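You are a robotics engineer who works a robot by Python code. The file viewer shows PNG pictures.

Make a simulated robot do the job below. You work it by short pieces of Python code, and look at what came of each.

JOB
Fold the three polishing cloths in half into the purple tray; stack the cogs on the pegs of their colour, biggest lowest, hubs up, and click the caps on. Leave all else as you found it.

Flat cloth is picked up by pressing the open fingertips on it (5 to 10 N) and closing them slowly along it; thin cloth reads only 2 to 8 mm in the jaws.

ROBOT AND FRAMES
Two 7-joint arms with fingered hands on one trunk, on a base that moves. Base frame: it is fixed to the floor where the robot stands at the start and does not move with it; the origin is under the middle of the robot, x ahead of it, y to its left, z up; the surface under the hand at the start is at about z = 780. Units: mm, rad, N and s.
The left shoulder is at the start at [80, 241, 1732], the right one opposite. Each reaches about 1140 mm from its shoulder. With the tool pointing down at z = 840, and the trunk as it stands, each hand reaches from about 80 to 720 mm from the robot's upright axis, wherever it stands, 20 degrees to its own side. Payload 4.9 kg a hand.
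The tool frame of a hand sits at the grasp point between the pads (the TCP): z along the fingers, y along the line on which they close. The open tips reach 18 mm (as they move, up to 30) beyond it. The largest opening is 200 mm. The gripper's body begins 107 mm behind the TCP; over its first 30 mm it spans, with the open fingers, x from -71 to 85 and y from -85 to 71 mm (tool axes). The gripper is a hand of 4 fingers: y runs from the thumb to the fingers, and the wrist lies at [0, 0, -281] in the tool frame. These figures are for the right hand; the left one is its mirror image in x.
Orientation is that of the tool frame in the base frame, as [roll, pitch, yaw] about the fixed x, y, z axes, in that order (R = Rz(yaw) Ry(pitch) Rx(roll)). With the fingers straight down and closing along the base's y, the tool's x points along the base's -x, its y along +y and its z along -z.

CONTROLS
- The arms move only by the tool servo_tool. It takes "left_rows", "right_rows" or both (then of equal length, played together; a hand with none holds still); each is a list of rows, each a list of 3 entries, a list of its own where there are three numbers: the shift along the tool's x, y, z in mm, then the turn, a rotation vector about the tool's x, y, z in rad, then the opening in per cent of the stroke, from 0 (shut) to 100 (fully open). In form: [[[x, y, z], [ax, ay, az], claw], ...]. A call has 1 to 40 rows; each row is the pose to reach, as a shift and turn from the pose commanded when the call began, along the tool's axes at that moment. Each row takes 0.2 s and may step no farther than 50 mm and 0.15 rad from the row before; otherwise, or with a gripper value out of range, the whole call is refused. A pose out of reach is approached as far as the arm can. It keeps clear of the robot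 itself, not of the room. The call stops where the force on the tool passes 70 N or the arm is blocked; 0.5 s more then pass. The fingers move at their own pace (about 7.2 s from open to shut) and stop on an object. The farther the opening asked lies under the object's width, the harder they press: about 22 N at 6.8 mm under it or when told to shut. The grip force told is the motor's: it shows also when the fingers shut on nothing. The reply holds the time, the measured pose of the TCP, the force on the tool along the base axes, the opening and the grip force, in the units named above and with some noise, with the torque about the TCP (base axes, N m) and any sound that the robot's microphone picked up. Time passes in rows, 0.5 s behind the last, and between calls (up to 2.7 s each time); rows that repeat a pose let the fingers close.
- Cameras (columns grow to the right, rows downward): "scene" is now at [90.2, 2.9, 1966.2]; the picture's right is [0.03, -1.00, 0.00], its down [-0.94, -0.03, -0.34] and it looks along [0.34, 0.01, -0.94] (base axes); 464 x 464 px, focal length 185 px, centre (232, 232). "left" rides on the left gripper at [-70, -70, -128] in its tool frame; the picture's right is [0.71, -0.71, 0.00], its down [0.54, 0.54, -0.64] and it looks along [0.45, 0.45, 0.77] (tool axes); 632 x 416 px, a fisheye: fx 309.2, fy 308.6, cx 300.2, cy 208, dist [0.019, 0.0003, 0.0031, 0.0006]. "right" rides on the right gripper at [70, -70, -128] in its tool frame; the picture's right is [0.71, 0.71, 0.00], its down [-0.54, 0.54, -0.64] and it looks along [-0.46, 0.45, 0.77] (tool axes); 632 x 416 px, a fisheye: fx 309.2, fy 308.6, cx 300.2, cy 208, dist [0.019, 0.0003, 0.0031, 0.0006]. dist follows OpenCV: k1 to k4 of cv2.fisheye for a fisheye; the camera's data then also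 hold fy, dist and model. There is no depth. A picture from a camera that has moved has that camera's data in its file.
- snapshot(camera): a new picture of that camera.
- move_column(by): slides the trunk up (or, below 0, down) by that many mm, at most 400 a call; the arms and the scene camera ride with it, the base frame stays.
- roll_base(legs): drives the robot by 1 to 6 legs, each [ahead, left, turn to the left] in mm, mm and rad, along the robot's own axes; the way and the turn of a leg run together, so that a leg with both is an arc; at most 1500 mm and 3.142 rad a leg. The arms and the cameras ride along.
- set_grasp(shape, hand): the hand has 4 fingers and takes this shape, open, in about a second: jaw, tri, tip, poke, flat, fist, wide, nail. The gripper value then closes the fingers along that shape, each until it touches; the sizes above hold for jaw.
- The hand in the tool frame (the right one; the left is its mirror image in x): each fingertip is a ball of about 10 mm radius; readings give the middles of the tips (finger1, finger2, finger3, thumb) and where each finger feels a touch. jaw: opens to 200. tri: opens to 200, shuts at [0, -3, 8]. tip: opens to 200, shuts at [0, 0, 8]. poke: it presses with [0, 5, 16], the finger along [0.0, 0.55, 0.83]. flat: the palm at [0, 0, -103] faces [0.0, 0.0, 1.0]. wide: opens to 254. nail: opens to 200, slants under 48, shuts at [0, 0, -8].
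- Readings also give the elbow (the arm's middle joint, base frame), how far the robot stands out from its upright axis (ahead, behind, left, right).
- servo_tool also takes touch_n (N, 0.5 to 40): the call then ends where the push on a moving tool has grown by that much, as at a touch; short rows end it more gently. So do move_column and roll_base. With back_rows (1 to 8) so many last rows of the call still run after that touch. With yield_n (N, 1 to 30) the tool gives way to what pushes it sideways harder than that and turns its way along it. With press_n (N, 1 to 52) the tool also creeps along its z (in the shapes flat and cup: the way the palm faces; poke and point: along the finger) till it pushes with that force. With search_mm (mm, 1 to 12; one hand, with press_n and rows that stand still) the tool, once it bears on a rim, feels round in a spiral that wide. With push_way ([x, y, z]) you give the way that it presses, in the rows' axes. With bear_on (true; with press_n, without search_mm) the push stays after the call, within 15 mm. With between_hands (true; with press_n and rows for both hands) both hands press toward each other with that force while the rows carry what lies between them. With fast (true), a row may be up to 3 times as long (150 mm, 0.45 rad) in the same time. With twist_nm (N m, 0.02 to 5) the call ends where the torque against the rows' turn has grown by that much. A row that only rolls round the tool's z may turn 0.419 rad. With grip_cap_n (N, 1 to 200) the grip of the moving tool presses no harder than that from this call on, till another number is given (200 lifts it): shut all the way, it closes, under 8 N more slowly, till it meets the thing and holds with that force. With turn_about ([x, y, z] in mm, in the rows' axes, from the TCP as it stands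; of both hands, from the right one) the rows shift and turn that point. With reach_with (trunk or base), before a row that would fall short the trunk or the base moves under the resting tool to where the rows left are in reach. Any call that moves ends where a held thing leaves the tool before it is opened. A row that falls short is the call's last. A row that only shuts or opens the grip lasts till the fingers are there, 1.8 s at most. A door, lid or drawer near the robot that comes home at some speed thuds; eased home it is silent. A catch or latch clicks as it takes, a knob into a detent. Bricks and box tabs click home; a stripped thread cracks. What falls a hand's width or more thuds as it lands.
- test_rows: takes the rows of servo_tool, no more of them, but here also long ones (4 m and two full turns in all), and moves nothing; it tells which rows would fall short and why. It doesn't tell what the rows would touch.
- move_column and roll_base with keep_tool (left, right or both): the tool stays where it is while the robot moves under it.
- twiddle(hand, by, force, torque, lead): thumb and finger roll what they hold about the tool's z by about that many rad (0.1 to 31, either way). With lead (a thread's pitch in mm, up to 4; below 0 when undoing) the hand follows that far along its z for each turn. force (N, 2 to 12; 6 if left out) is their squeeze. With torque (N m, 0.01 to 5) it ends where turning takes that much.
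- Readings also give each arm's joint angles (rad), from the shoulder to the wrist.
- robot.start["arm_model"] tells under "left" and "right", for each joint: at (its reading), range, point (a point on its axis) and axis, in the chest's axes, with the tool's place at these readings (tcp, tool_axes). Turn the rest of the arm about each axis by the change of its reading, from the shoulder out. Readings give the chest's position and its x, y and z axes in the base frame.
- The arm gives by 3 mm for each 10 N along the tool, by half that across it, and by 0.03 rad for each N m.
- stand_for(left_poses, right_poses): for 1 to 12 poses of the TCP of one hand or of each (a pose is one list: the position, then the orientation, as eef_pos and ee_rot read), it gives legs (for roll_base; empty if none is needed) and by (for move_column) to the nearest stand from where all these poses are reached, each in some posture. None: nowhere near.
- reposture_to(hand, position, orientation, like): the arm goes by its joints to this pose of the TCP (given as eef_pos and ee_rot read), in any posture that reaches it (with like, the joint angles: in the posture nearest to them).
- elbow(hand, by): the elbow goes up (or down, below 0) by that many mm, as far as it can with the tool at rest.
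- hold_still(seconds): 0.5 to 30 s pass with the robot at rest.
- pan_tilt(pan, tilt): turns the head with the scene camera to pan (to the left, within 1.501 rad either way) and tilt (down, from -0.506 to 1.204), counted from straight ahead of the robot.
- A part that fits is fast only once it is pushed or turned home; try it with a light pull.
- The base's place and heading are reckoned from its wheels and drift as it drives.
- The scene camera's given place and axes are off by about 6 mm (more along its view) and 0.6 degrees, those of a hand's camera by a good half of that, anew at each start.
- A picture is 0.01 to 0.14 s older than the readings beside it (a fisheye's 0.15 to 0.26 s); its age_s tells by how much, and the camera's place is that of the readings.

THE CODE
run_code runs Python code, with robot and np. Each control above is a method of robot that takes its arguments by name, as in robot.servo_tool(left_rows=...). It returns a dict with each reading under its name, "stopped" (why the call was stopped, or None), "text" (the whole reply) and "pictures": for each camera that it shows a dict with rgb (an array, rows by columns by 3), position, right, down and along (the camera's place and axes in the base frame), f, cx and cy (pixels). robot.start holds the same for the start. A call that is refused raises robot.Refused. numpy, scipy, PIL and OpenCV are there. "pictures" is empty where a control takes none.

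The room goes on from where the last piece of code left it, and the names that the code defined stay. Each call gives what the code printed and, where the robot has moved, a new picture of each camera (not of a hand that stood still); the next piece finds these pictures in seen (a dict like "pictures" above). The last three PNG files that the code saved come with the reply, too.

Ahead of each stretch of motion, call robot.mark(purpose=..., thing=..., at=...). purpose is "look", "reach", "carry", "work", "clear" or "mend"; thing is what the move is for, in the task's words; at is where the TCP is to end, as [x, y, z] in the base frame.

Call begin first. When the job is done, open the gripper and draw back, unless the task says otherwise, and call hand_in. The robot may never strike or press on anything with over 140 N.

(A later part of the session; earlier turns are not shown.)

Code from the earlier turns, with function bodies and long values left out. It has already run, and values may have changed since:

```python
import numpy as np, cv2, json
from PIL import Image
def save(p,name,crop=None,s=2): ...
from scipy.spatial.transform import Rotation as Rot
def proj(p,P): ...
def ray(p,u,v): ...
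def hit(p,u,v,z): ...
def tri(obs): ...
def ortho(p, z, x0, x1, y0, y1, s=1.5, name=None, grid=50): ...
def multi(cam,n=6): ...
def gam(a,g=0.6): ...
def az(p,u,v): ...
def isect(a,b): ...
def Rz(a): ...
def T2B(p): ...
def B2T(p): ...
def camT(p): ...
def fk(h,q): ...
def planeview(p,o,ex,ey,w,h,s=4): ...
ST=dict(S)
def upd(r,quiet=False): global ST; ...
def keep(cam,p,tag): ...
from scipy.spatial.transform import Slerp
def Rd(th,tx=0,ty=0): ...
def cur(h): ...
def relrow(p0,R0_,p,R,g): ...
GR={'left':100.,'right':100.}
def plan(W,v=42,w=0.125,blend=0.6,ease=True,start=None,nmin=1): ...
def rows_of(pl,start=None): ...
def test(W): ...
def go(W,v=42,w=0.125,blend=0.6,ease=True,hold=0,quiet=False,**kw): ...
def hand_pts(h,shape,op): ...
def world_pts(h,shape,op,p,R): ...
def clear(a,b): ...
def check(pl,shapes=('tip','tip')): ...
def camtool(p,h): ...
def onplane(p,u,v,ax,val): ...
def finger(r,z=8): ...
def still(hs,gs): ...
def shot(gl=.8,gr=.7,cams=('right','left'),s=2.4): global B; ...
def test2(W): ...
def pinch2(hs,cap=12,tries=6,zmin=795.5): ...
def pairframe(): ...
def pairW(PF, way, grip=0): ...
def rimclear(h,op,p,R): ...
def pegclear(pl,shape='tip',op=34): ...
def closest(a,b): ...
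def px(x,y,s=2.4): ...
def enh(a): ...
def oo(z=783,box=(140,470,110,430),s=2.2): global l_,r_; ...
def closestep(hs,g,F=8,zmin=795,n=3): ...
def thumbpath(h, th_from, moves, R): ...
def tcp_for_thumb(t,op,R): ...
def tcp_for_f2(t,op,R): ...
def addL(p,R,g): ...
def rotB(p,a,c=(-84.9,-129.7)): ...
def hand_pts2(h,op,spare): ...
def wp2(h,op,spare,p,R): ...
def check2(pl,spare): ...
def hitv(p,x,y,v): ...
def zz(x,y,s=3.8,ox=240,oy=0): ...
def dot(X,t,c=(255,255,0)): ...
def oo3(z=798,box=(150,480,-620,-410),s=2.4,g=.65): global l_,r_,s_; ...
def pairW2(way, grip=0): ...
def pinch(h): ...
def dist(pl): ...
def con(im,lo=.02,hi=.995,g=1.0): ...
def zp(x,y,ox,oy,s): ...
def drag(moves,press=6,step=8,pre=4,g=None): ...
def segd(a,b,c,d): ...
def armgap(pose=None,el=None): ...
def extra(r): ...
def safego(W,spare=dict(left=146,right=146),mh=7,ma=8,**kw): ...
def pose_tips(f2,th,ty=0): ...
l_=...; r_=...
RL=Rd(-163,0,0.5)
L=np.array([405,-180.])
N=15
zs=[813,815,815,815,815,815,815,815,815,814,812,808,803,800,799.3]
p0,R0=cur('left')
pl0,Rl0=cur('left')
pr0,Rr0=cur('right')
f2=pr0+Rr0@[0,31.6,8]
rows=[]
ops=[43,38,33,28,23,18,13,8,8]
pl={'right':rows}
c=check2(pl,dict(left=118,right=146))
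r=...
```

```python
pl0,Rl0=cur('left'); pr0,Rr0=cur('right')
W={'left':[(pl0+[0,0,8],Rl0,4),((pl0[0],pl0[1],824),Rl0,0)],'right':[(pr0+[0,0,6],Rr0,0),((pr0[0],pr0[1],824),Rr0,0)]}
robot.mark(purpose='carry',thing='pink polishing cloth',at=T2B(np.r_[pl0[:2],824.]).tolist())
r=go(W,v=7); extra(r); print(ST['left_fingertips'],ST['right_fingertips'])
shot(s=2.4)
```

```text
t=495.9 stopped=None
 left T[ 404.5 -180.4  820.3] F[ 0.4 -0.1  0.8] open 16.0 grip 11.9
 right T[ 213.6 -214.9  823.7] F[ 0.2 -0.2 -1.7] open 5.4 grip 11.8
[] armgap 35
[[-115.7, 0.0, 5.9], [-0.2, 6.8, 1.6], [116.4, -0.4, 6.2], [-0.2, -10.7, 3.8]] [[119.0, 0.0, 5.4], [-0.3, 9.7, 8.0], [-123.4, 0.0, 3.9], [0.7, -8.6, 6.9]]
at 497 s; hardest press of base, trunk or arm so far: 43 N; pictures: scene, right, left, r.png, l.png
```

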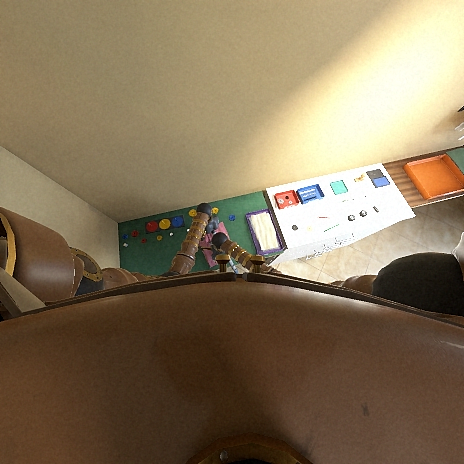

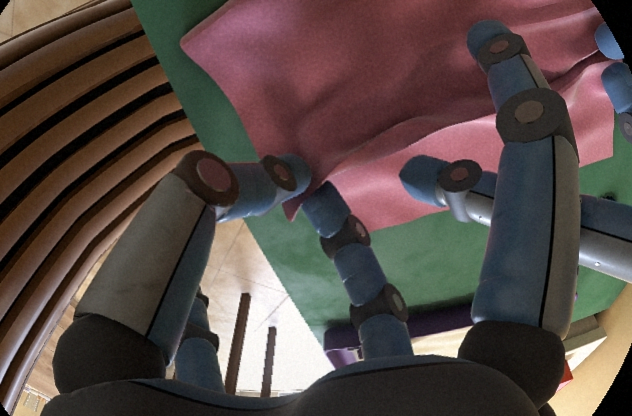

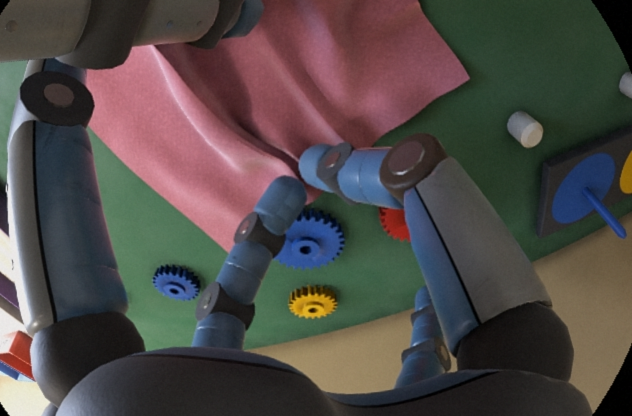

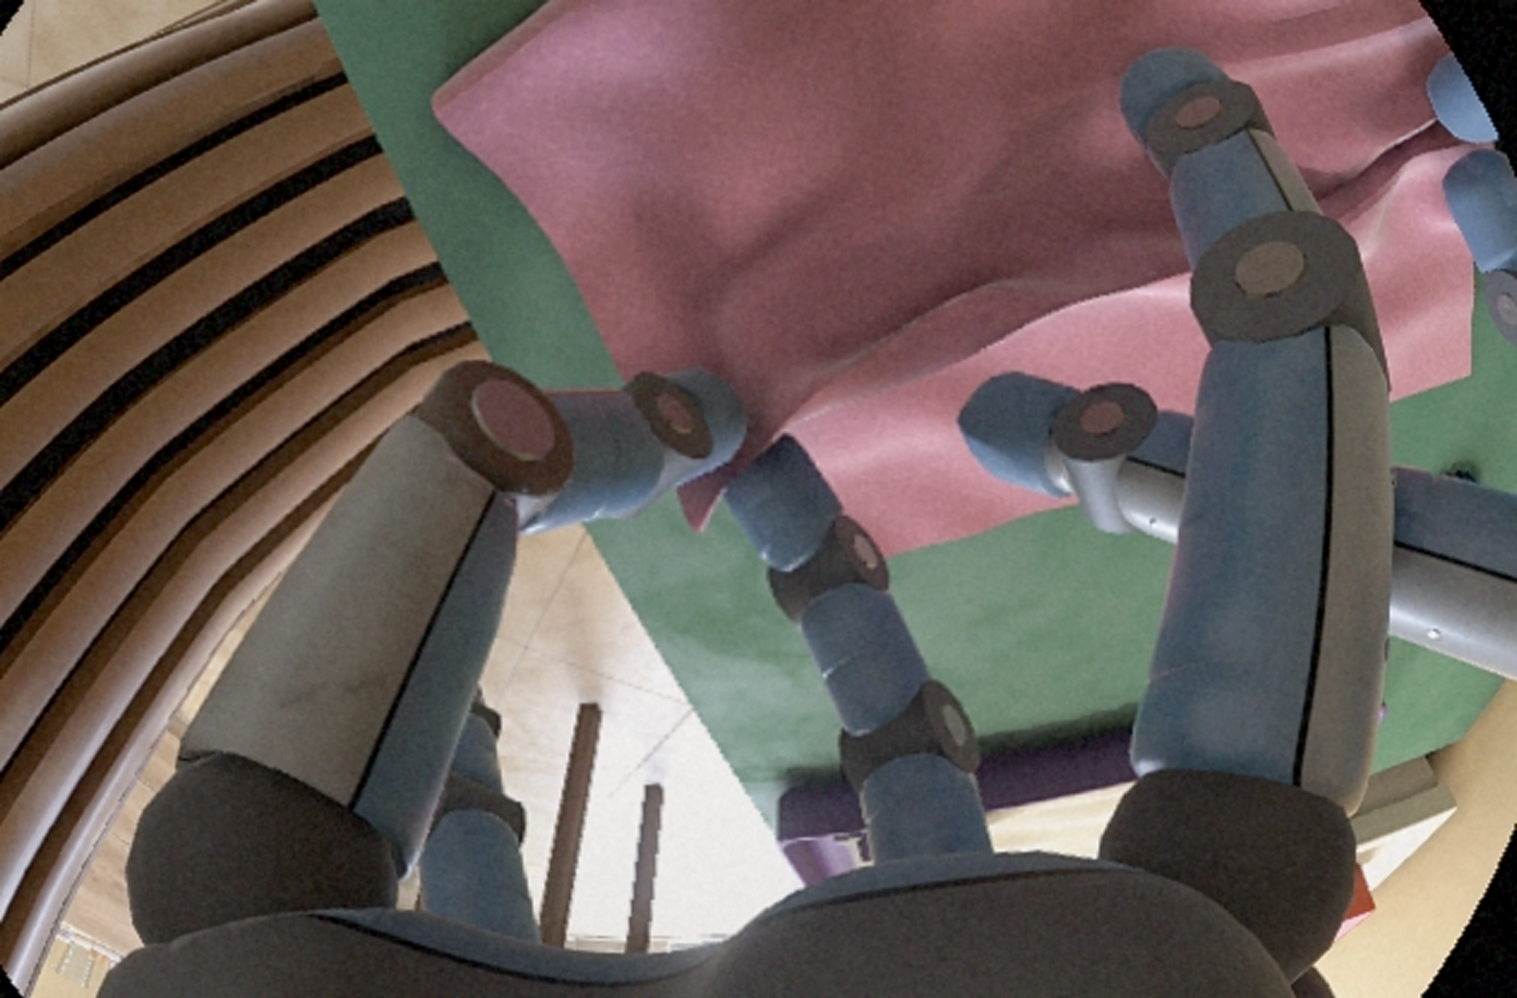

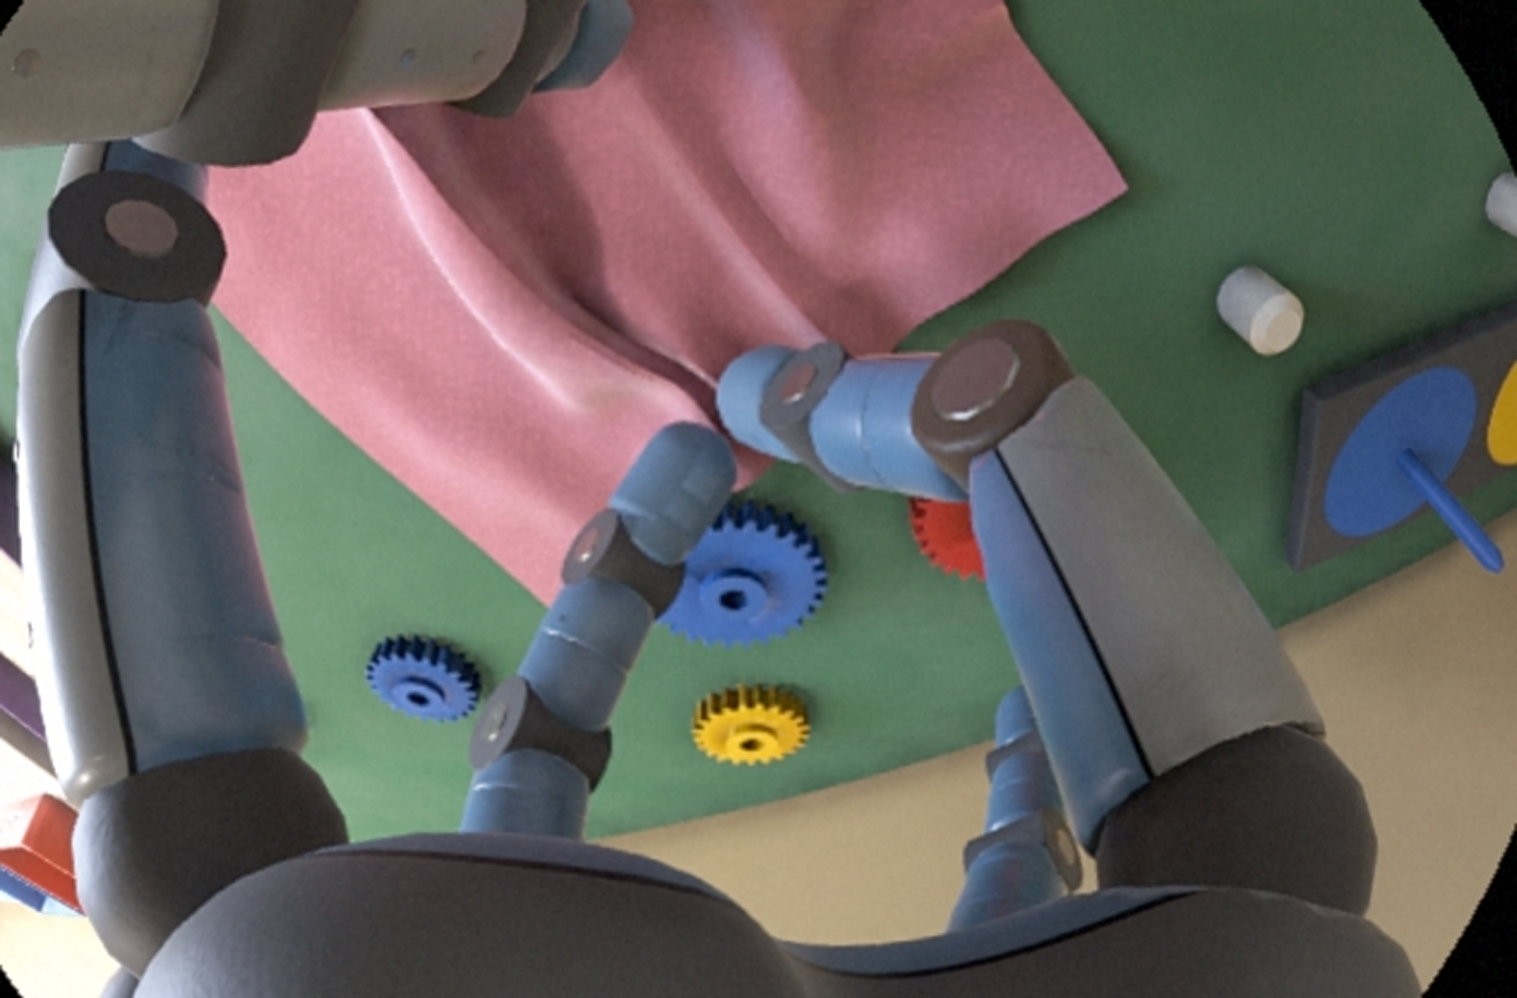

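```python
P5=dict(l=l_,r=r_)
l_=camT(multi('left',4)); r_=camT(multi('right',4))
Image.fromarray(np.hstack([gam(ortho(p,783,280,480,-290,-60,s=3.8,grid=20),g) for p,g in ((r_,.65),(l_,.8))])).save('a.png')
save(gam(l_['rgb'],.8),'l.png',(150,40,480,300),4.5)
print(l_['position'],r_['position'])
```

```text
[ 316.78255164 -134.07410255  948.1       ] [ 250.19134874 -123.42179311  951.3       ]
at 497 s; hardest press of base, trunk or arm so far: 43 N; pictures: a.png, l.png
```

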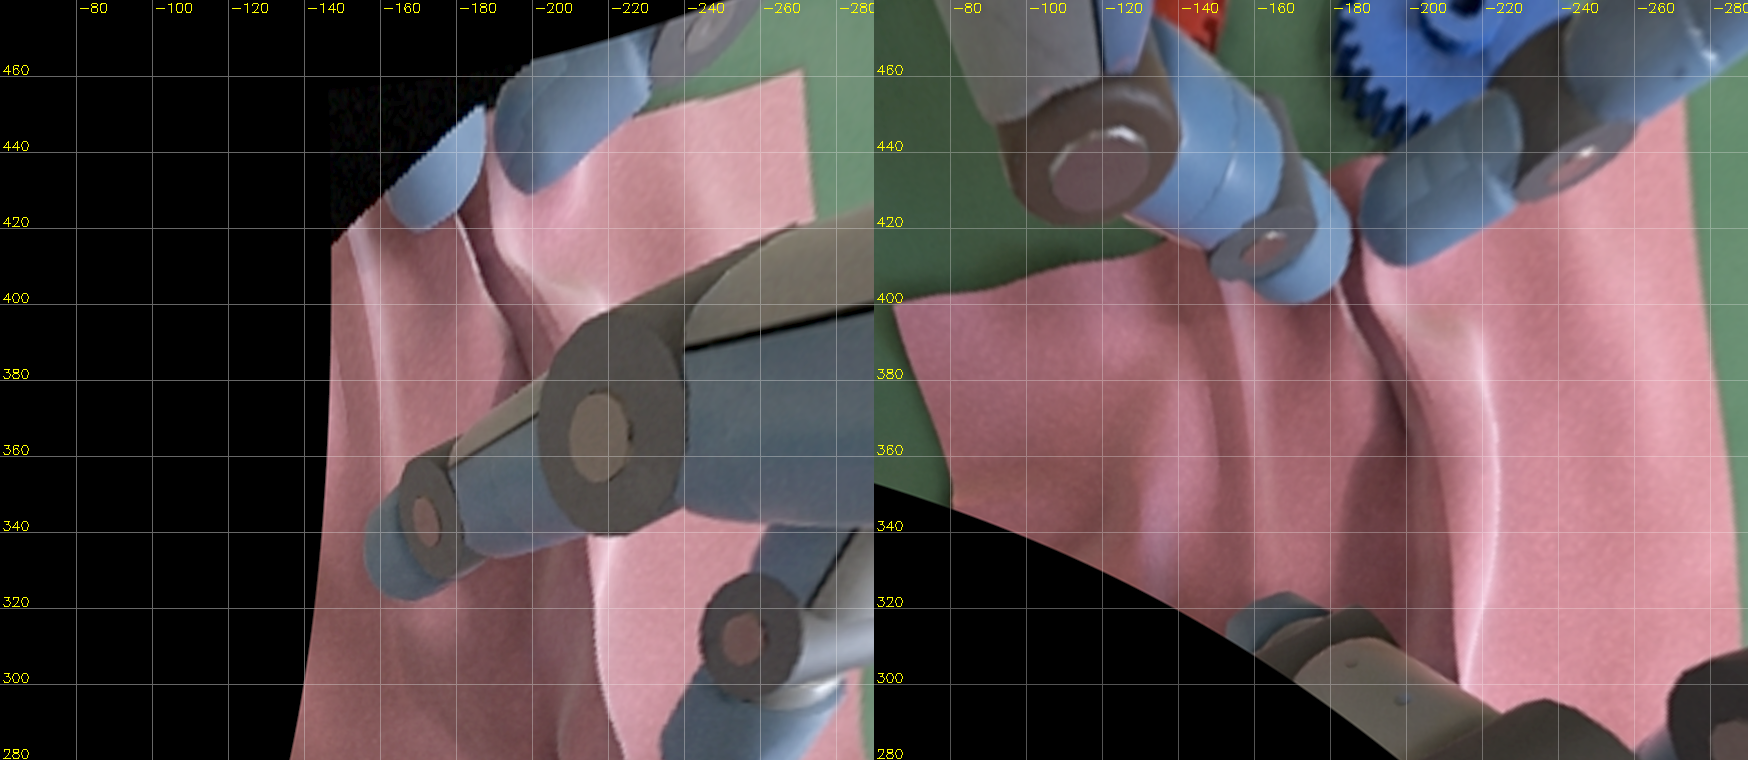

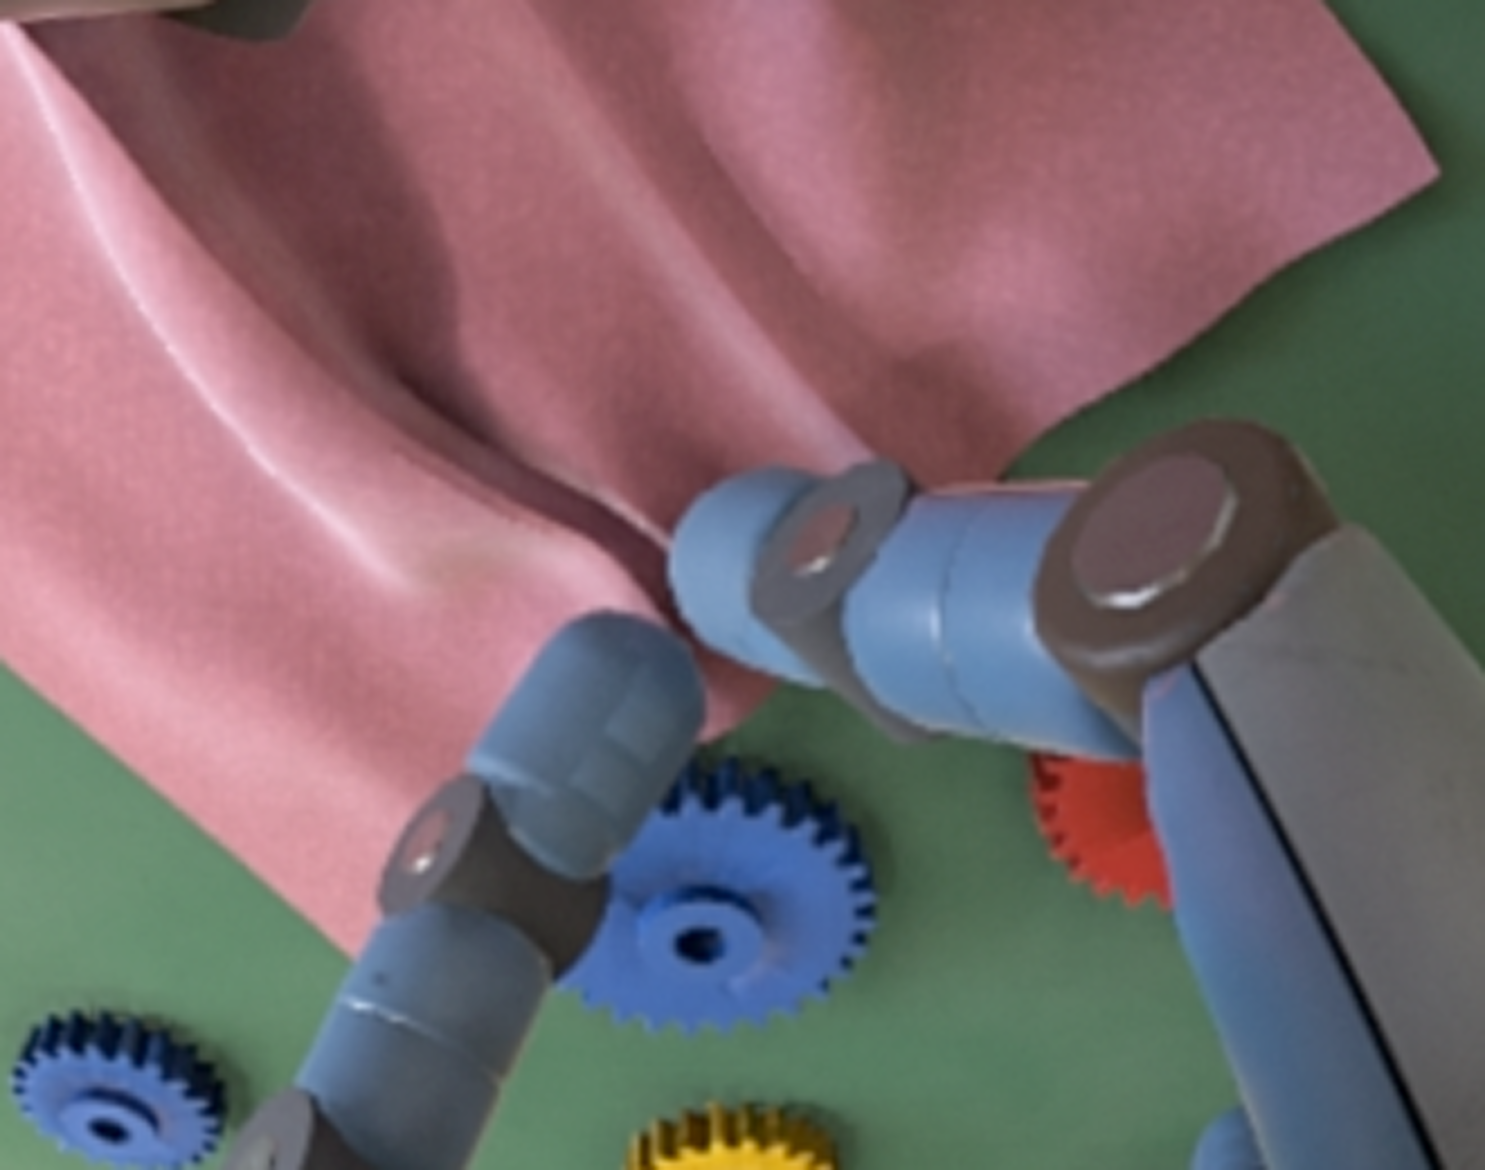

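```python
RL=Rd(-160,14,1); fl=np.array([408,-196.,791])
pL=tcp_for_f2(fl,32,RL); print(pL)
pl0,Rl0=cur('left')
W={'left':[((pl0+pL)/2+[0,0,8],Rd(-161,8,1),16),(pL+[0,0,9],RL,16),(pL+[0,0,0.5],RL,16)]}
robot.mark(purpose='mend',thing='pink polishing cloth',at=T2B(pL).tolist())
r=safego(W,spare=dict(left=146,right=120),v=5,w=0.06,mh=6)
print(ST['left_fingertips'],ST['right_fingertips'])
if r is not None:
    nrm=np.array([-0.25,0.97]); p0,R0=cur('left')
    c=check2({'left':[(p0+np.r_[nrm*k,0],R0,16) for k in(10,20,30)]},dict(left=146,right=120)); print(c)
    if min(c)>=4:
        r=drag({'left':nrm*24},press=6,step=6,pre=3)
    shot(s=2.4)
```

```text
[ 399.90225953 -174.15986028  805.05115285]
rows 8 hands 13 arms 8 []
t=499.1 stopped=None
 left T[ 400.1 -174.5  805.9] F[0.5 0.6 0.8] open 31.6 grip 0.0
 right T[ 213.7 -215.   823.5] F[ 0.2 -0.4 -1.9] open 5.4 grip 11.8
[] armgap 33
[[-145.8, -0.5, -13.2], [-0.2, 25.5, 7.3], [145.7, -0.1, -13.1], [0.2, -26.3, 8.0]] [[114.8, 0.0, 6.0], [-0.3, 9.7, 8.0], [-123.6, 0.4, 3.6], [0.7, -8.6, 6.9]]
[19, 10, 0]
at 499 s; hardest press of base, trunk or arm so far: 43 N; pictures: scene, left, r.png, l.png
```

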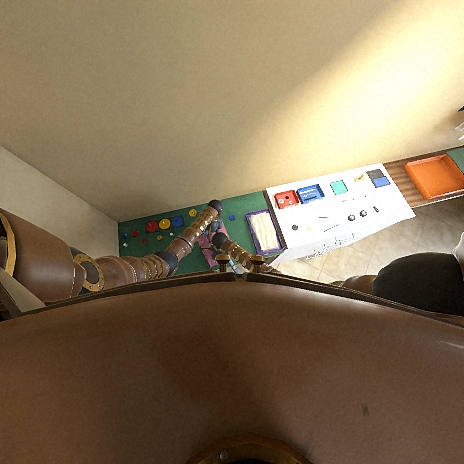

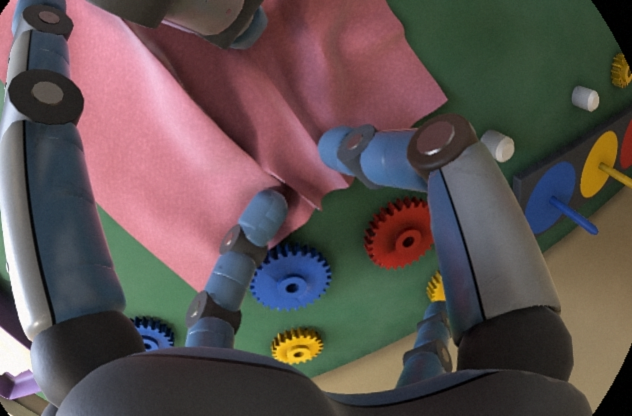

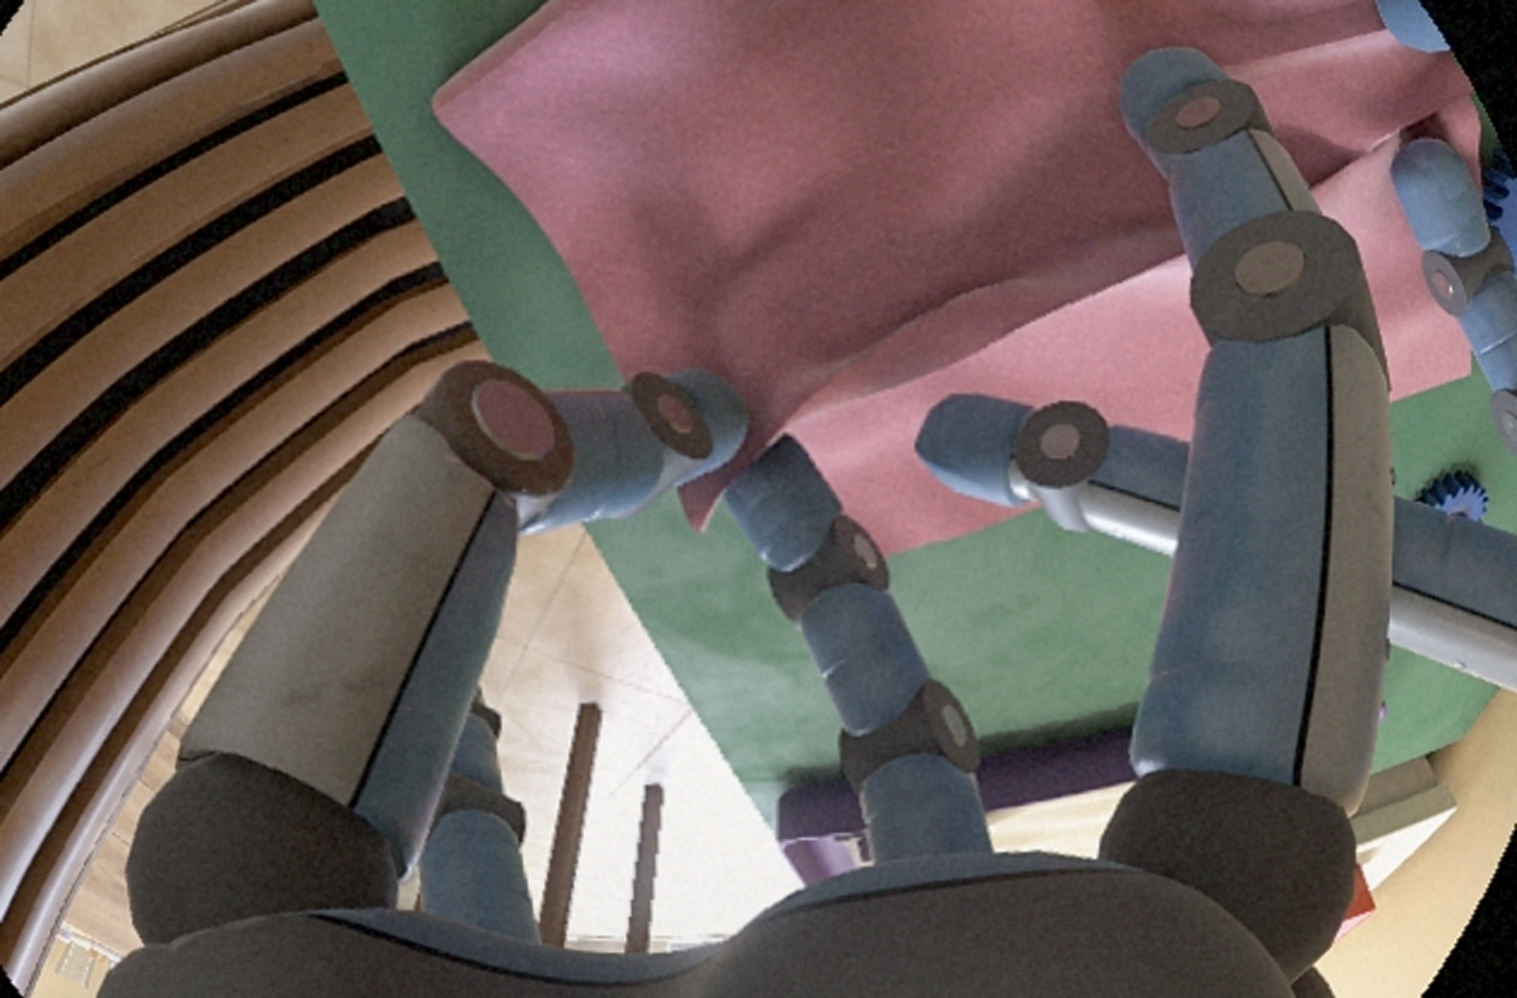

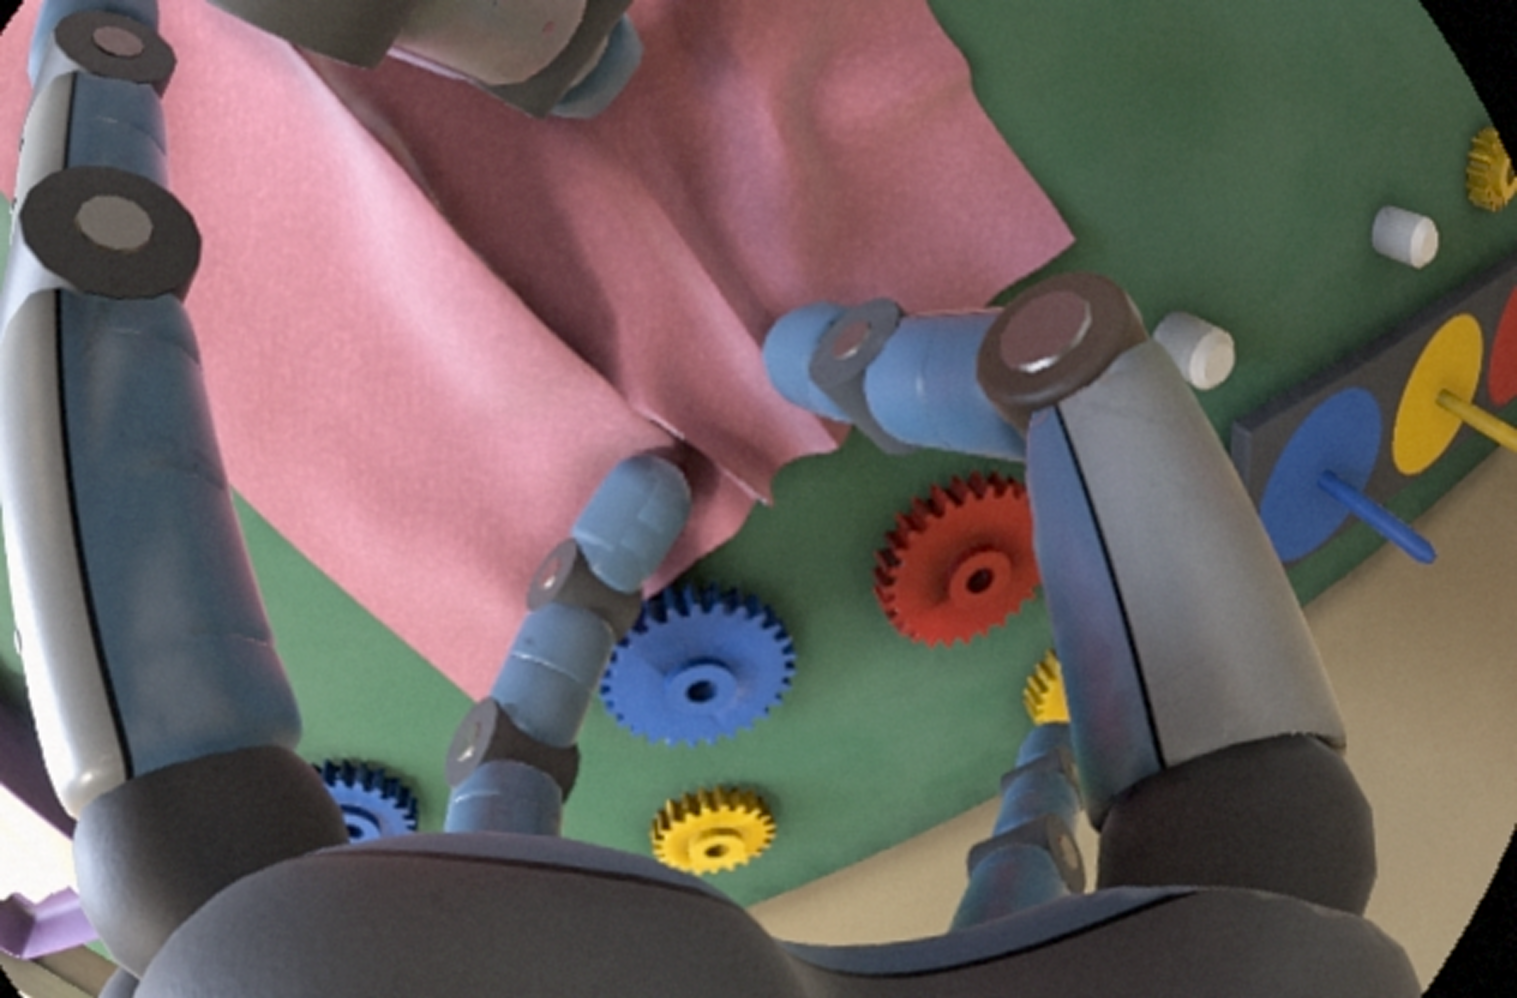

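```python
p0,R0=cur('left'); f2=p0+R0@[0,25.5,7.5]; nrm=np.array([-0.25,0.97,0]); print(f2)
rows=[(p0,R0,16)]*3
for k in range(1,5):
    R=Rd(-160+1.6*k,14,1); rows.append((f2+nrm*5*k-R@[0,25.5,7.5],R,16))
pl={'left':rows}; c=check2(pl,dict(left=146,right=120)); print(c,min(armgap({'left':x}) for x in rows))
if min(c)>=5:
    r=upd(robot.servo_tool(press_n=6,**rows_of(pl))); extra(r)
    l_=camT(multi('left',4)); r_=camT(multi('right',4))
    Image.fromarray(np.hstack([gam(ortho(p,783,280,480,-290,-50,s=3.6,grid=20),g) for p,g in ((r_,.65),(l_,.8))])).save('a.png')
    save(gam(l_['rgb'],.8),'l.png',(150,40,480,300),4.5)
```

```text
[ 408.14967858 -195.94888785  792.40448488]
[20, 20, 20, 20, 20, 20, 19] 33
t=501.0 stopped=None
 left T[ 393.3 -157.   806.4] F[ 1.2 -2.1  2.8] open 30.6 grip 0.0
 right T[ 213.6 -214.9  823.6] F[ 0.2 -0.4 -1.9] open 5.4 grip 12.2
[] armgap 37
at 501 s; hardest press of base, trunk or arm so far: 43 N; pictures: scene, left, a.png, l.png
```

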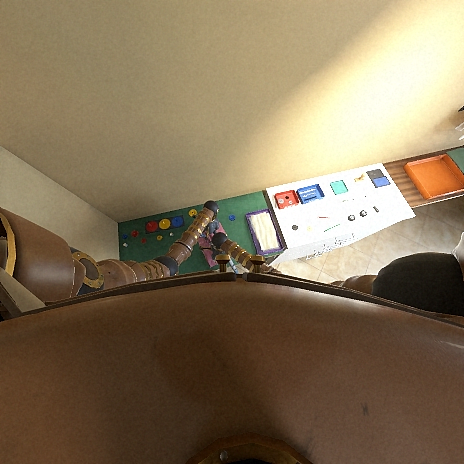

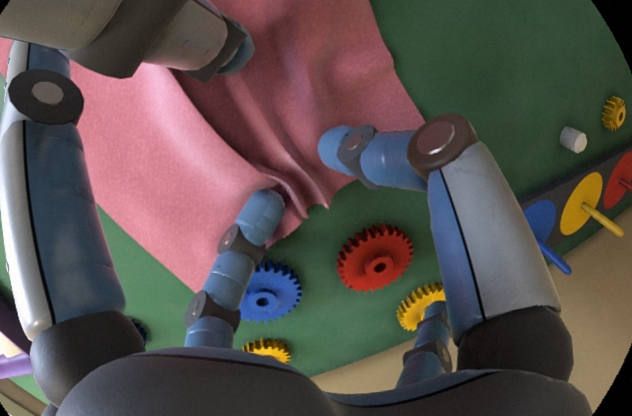

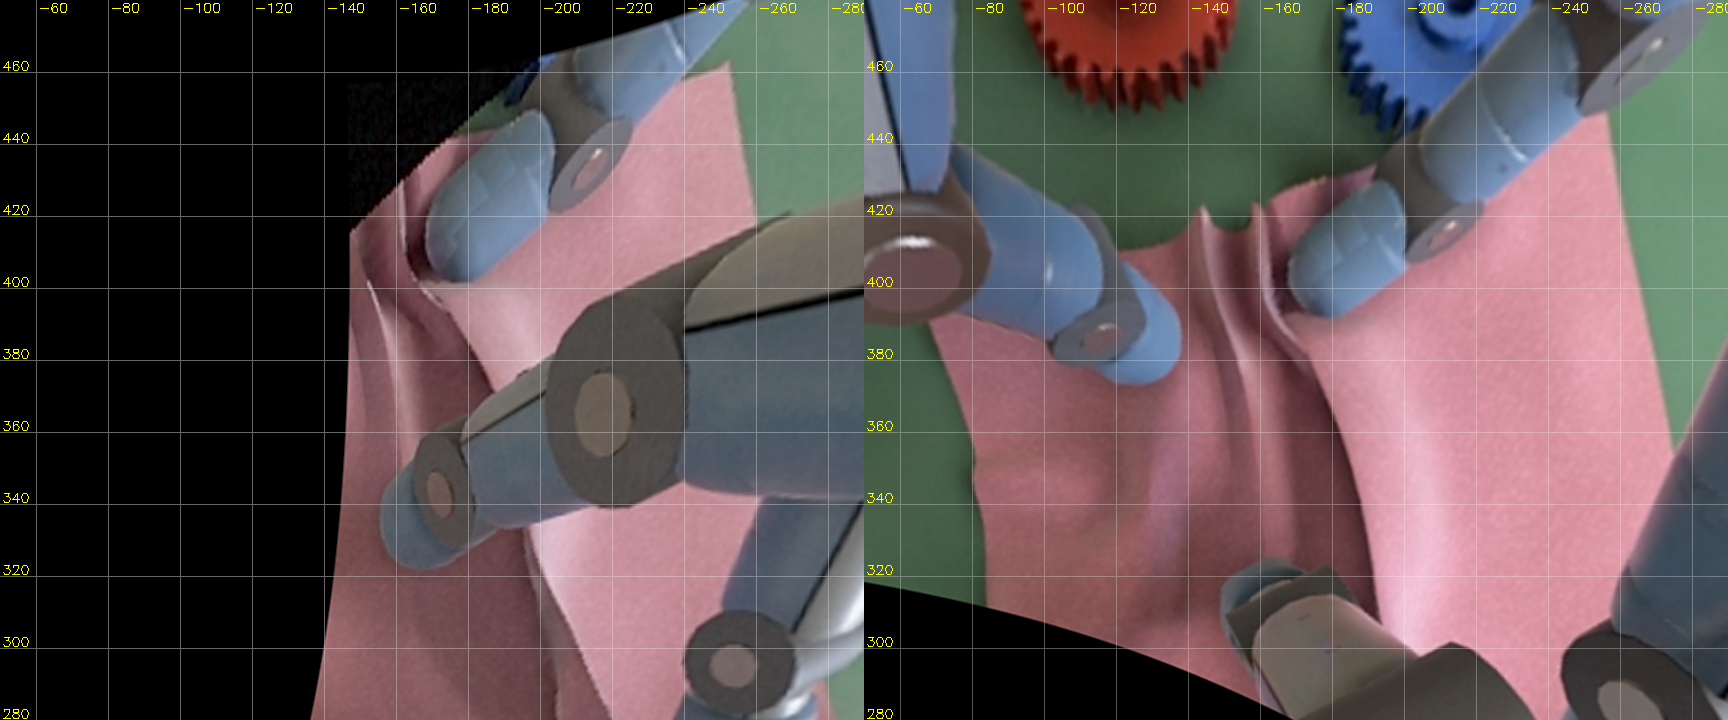

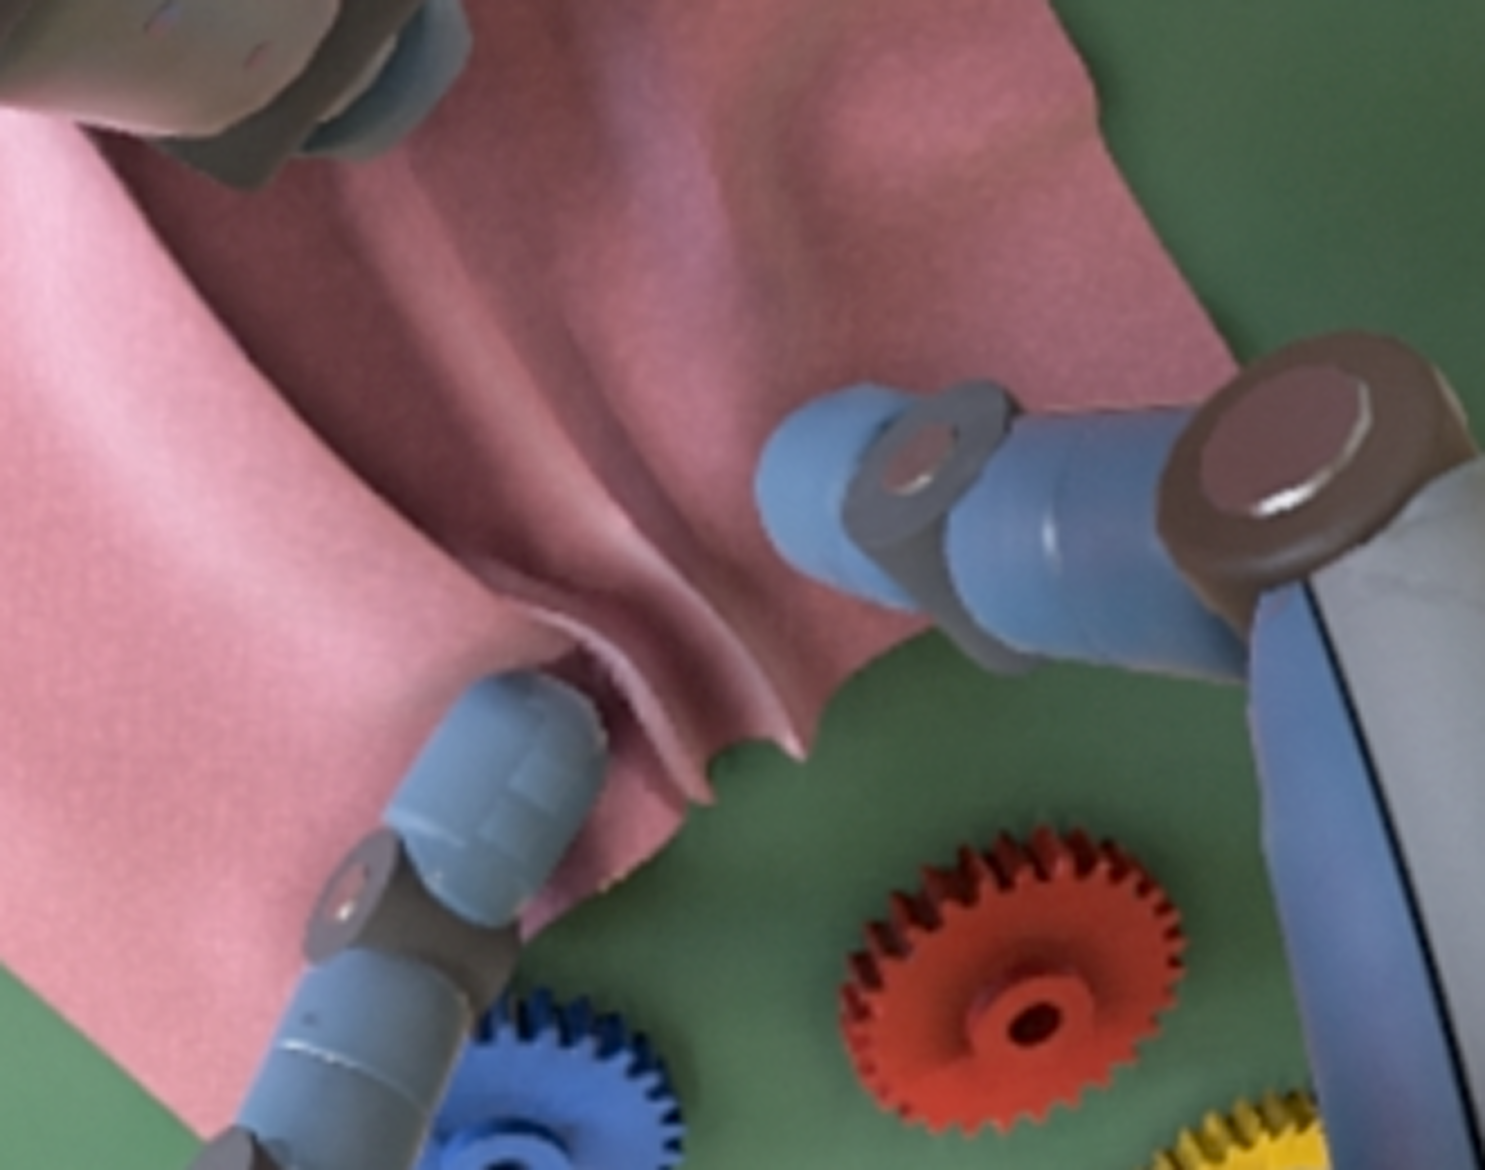

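```python
pr0,Rr0=cur('right')
for dz,du in((30,4),(45,8),(60,14),(75,20)):
    x=(pr0+[du,3,dz],Rr0,0); print(dz,check2({'right':[x]},dict(left=146,right=120)),armgap({'right':x}))
```

```text
30 [1] 25
45 [-8] 22
60 [-13] 18
75 [-11] 15
at 501 s; hardest press of base, trunk or arm so far: 43 N; pictures: none, as the robot has not moved
```

```python
pl0,Rl0=cur('left')
def pair_info(pl_,Rl_,opl,sl,pr_,Rr_,opr,sr):
    a=wp2('left',opl,sl,pl_,Rl_); b=wp2('right',opr,sr,pr_,Rr_)
    d=np.linalg.norm(a[:,None,:3]-b[None,:,:3],axis=2)-a[:,None,3]-b[None,:,3]; i,j=np.unravel_index(d.argmin(),d.shape); return round(d.min()),i,j
print(len(wp2('left',30,146,pl0,Rl0)))
for th in(-160,-153,-145,-135):
  for ty in(-10,0,10,20):
    print(th,ty,[pair_info(pl0,Rl0,31,146,pr0+[du,0,dz],Rd(th,2,ty),0,120) for dz,du in((0,0),(25,3),(50,9),(70,16))], armgap({'right':(pr0+[9,0,50],Rd(th,2,ty))}))
```

```text
110
-160 -10 [(7, np.int64(46), np.int64(4)), (7, np.int64(45), np.int64(6)), (1, np.int64(107), np.int64(3)), (-1, np.int64(108), np.int64(4))] -6
-160 0 [(8, np.int64(47), np.int64(8)), (8, np.int64(46), np.int64(10)), (2, np.int64(107), np.int64(6)), (0, np.int64(108), np.int64(6))] 34
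-160 10 [(8, np.int64(47), np.int64(10)), (9, np.int64(46), np.int64(13)), (4, np.int64(107), np.int64(9)), (2, np.int64(107), np.int64(11))] 74
-160 20 [(9, np.int64(47), np.int64(13)), (9, np.int64(45), np.int64(17)), (5, np.int64(107), np.int64(12)), (1, np.int64(93), np.int64(20))] 113
-153 -10 [(14, np.int64(107), np.int64(0)), (2, np.int64(107), np.int64(2)), (-9, np.int64(107), np.int64(4)), (-12, np.int64(107), np.int64(5))] -11
-153 0 [(20, np.int64(47), np.int64(6)), (7, np.int64(107), np.int64(4)), (-7, np.int64(107), np.int64(6)), (-11, np.int64(107), np.int64(8))] 33
-153 10 [(19, np.int64(47), np.int64(10)), (8, np.int64(107), np.int64(6)), (-5, np.int64(107), np.int64(9)), (-10, np.int64(107), np.int64(11))] 76
-153 20 [(20, np.int64(47), np.int64(13)), (11, np.int64(107), np.int64(10)), (-4, np.int64(107), np.int64(12)), (-10, np.int64(107), np.int64(16))] 115
-145 -10 [(12, np.int64(107), np.int64(0)), (0, np.int64(107), np.int64(2)), (-15, np.int64(107), np.int64(4)), (-26, np.int64(107), np.int64(5))] -15
-145 0 [(20, np.int64(62), np.int64(37)), (5, np.int64(107), np.int64(4)), (-13, np.int64(107), np.int64(6)), (-23, np.int64(107), np.int64(8))] 31
-145 10 [(21, np.int64(62), np.int64(38)), (6, np.int64(107), np.int64(6)), (-10, np.int64(107), np.int64(9)), (-22, np.int64(107), np.int64(11))] 76
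-145 20 [(21, np.int64(62), np.int64(39)), (10, np.int64(107), np.int64(10)), (-9, np.int64(107), np.int64(12)), (-23, np.int64(107), np.int64(16))] 116
-135 -10 [(14, np.int64(58), np.int64(32)), (4, np.int64(107), np.int64(1)), (-8, np.int64(107), np.int64(3)), (-17, np.int64(107), np.int64(5))] -18
-135 0 [(17, np.int64(62), np.int64(36)), (9, np.int64(107), np.int64(4)), (-6, np.int64(107), np.int64(6)), (-16, np.int64(107), np.int64(8))] 30
-135 10 [(18, np.int64(62), np.int64(37)), (10, np.int64(107), np.int64(6)), (-5, np.int64(107), np.int64(9)), (-15, np.int64(107), np.int64(11))] 76
-135 20 [(19, np.int64(62), np.int64(38)), (13, np.int64(107), np.int64(10)), (-3, np.int64(107), np.int64(12)), (-15, np.int64(107), np.int64(15))] 116
at 501 s; hardest press of base, trunk or arm so far: 43 N; pictures: none, as the robot has not moved
```

```python
f2=pl0+Rl0@[0,25.5,7.5]; print(f2)
for thl in(-158,-153,-148):
 for tx in(4,7):
  RLn=Rd(thl,tx,1); pn=f2-RLn@[0,30,7.5]
  for th in(-162,-157,-152):
    print(thl,tx,th,[pair_info(pn,RLn,40,146,pr0+[du,0,dz],Rd(th,2,3),0,120)[0] for dz,du in((0,0),(25,3),(50,9),(70,16))], armgap({'left':(pn,RLn),'right':(pr0+[9,0,50],Rd(th,2,3))}))
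```

```text
[ 403.4858107  -177.70003824  793.15593994]
-158 4 -162 [-18, -20, -22, -22] 60
-158 4 -157 [-12, -12, -14, -15] 60
-158 4 -152 [-4, -4, -5, -6] 60
-158 7 -162 [-15, -16, -18, -18] 55
-158 7 -157 [-7, -7, -9, -9] 55
-158 7 -152 [1, 2, 1, 0] 55
-153 4 -162 [-13, -14, -16, -20] 60
-153 4 -157 [-5, -5, -7, -11] 60
-153 4 -152 [4, 3, 2, -1] 60
-153 7 -162 [-8, -9, -11, -14] 55
-153 7 -157 [0, 0, -2, -5] 55
-153 7 -152 [8, 8, 6, 3] 55
-148 4 -162 [-5, -7, -10, -15] 59
-148 4 -157 [3, 2, -2, -6] 59
-148 4 -152 [12, 8, 5, -2] 59
-148 7 -162 [0, -2, -5, -9] 56
-148 7 -157 [8, 7, 4, -1] 56
-148 7 -152 [16, 4, -1, -4] 55
at 501 s; hardest press of base, trunk or arm so far: 43 N; pictures: none, as the robot has not moved
```

```python
res=[]
import itertools
for thl,tx,tyl,th,dv,tr in itertools.product((-160,-156,-152,-148),(4,8),(-3,1,5),(-160,-155,-150),(0,8,16),(-6,2,8)):
    RLn=Rd(thl,tx,tyl); pn=f2-RLn@[0,25.5,7.5]
    c=[pair_info(pn,RLn,31,146,pr0+[du,dv*dz/55,dz],Rd(th,tr,3),0,120)[0] for dz,du in((25,2),(55,8))]
    res.append((min(c),c,thl,tx,tyl,th,dv,tr))
res.sort(key=lambda x:-x[0]); 
for x in res[:15]: print(x)
```

```text
(10, [10, 11], -156, 8, -3, -150, 0, 8)
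(9, [9, 10], -160, 8, -3, -150, 0, 2)
(9, [9, 9], -152, 4, -3, -150, 0, 8)
(8, [14, 8], -160, 8, -3, -150, 0, -6)
(8, [8, 9], -160, 8, -3, -150, 8, 8)
(8, [9, 8], -160, 8, 1, -150, 0, 2)
(8, [14, 8], -156, 4, -3, -150, 0, -6)
(8, [8, 8], -156, 4, -3, -150, 0, 2)
(8, [8, 8], -152, 4, 1, -150, 0, 8)
(7, [11, 7], -160, 4, -3, -150, 8, -6)
(7, [7, 10], -156, 4, -3, -150, 8, 8)
(7, [8, 7], -156, 4, 1, -150, 0, 2)
(7, [8, 7], -152, 4, -3, -155, 8, 2)
(7, [14, 7], -152, 4, -3, -150, 0, 2)
(7, [7, 7], -152, 8, -3, -155, 0, 8)
at 501 s; hardest press of base, trunk or arm so far: 43 N; pictures: none, as the robot has not moved
```

```python
N=7; pl={'left':[],'right':[]}; f2p=np.r_[f2[:2],791.3]
for i in range(N):
    t=min(1,(i+1)/3); R=Slerp([0,1],Rot.from_matrix([Rl0,Rd(-156,8,-3)]))(t).as_matrix()
    pl['left'].append((f2p-R@[0,25.5,7.5],R,16))
    s=[0.04,0.15,0.33,0.55,0.76,0.92,1][i]; R=Slerp([0,1],Rot.from_matrix([Rr0,Rd(-150,8,3)]))(min(1,(i+1)/4)).as_matrix()
    pl['right'].append((pr0+np.array([6,0,55])*s,R,0))
c=check2(pl,dict(left=146,right=120)); print(c,min(armgap({h:pl[h][i] for h in pl}) for i in range(N)))
if min(c)>=6:
    robot.mark(purpose='work',thing='pink polishing cloth',at=T2B(pl['right'][-1][0]).tolist())
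    r=upd(robot.servo_tool(**rows_of(pl))); extra(r)
    l_=camT(multi('left',4)); r_=camT(multi('right',4))
    Image.fromarray(np.hstack([gam(ortho(p,783,240,480,-290,-50,s=3.6,grid=20),g) for p,g in ((r_,.65),(l_,.8))])).save('a.png')
    save(gam(l_['rgb'],.8),'l.png',None,2.4); save(gam(r_['rgb'],.65),'r.png',None,2.4)
```

```text
[16, 12, 9, 11, 12, 12, 10] 49
t=502.8 stopped=None
 left T[ 394.1 -154.   802.7] F[-1.2  0.2  5.6] open 31.6 grip 0.2
 right T[ 219.4 -215.   878.7] F[ 1.4  0.3 -2.5] open 5.4 grip 12.4
[] armgap 72
at 503 s; hardest press of base, trunk or arm so far: 43 N; pictures: scene, right, left, a.png, l.png, r.png
```

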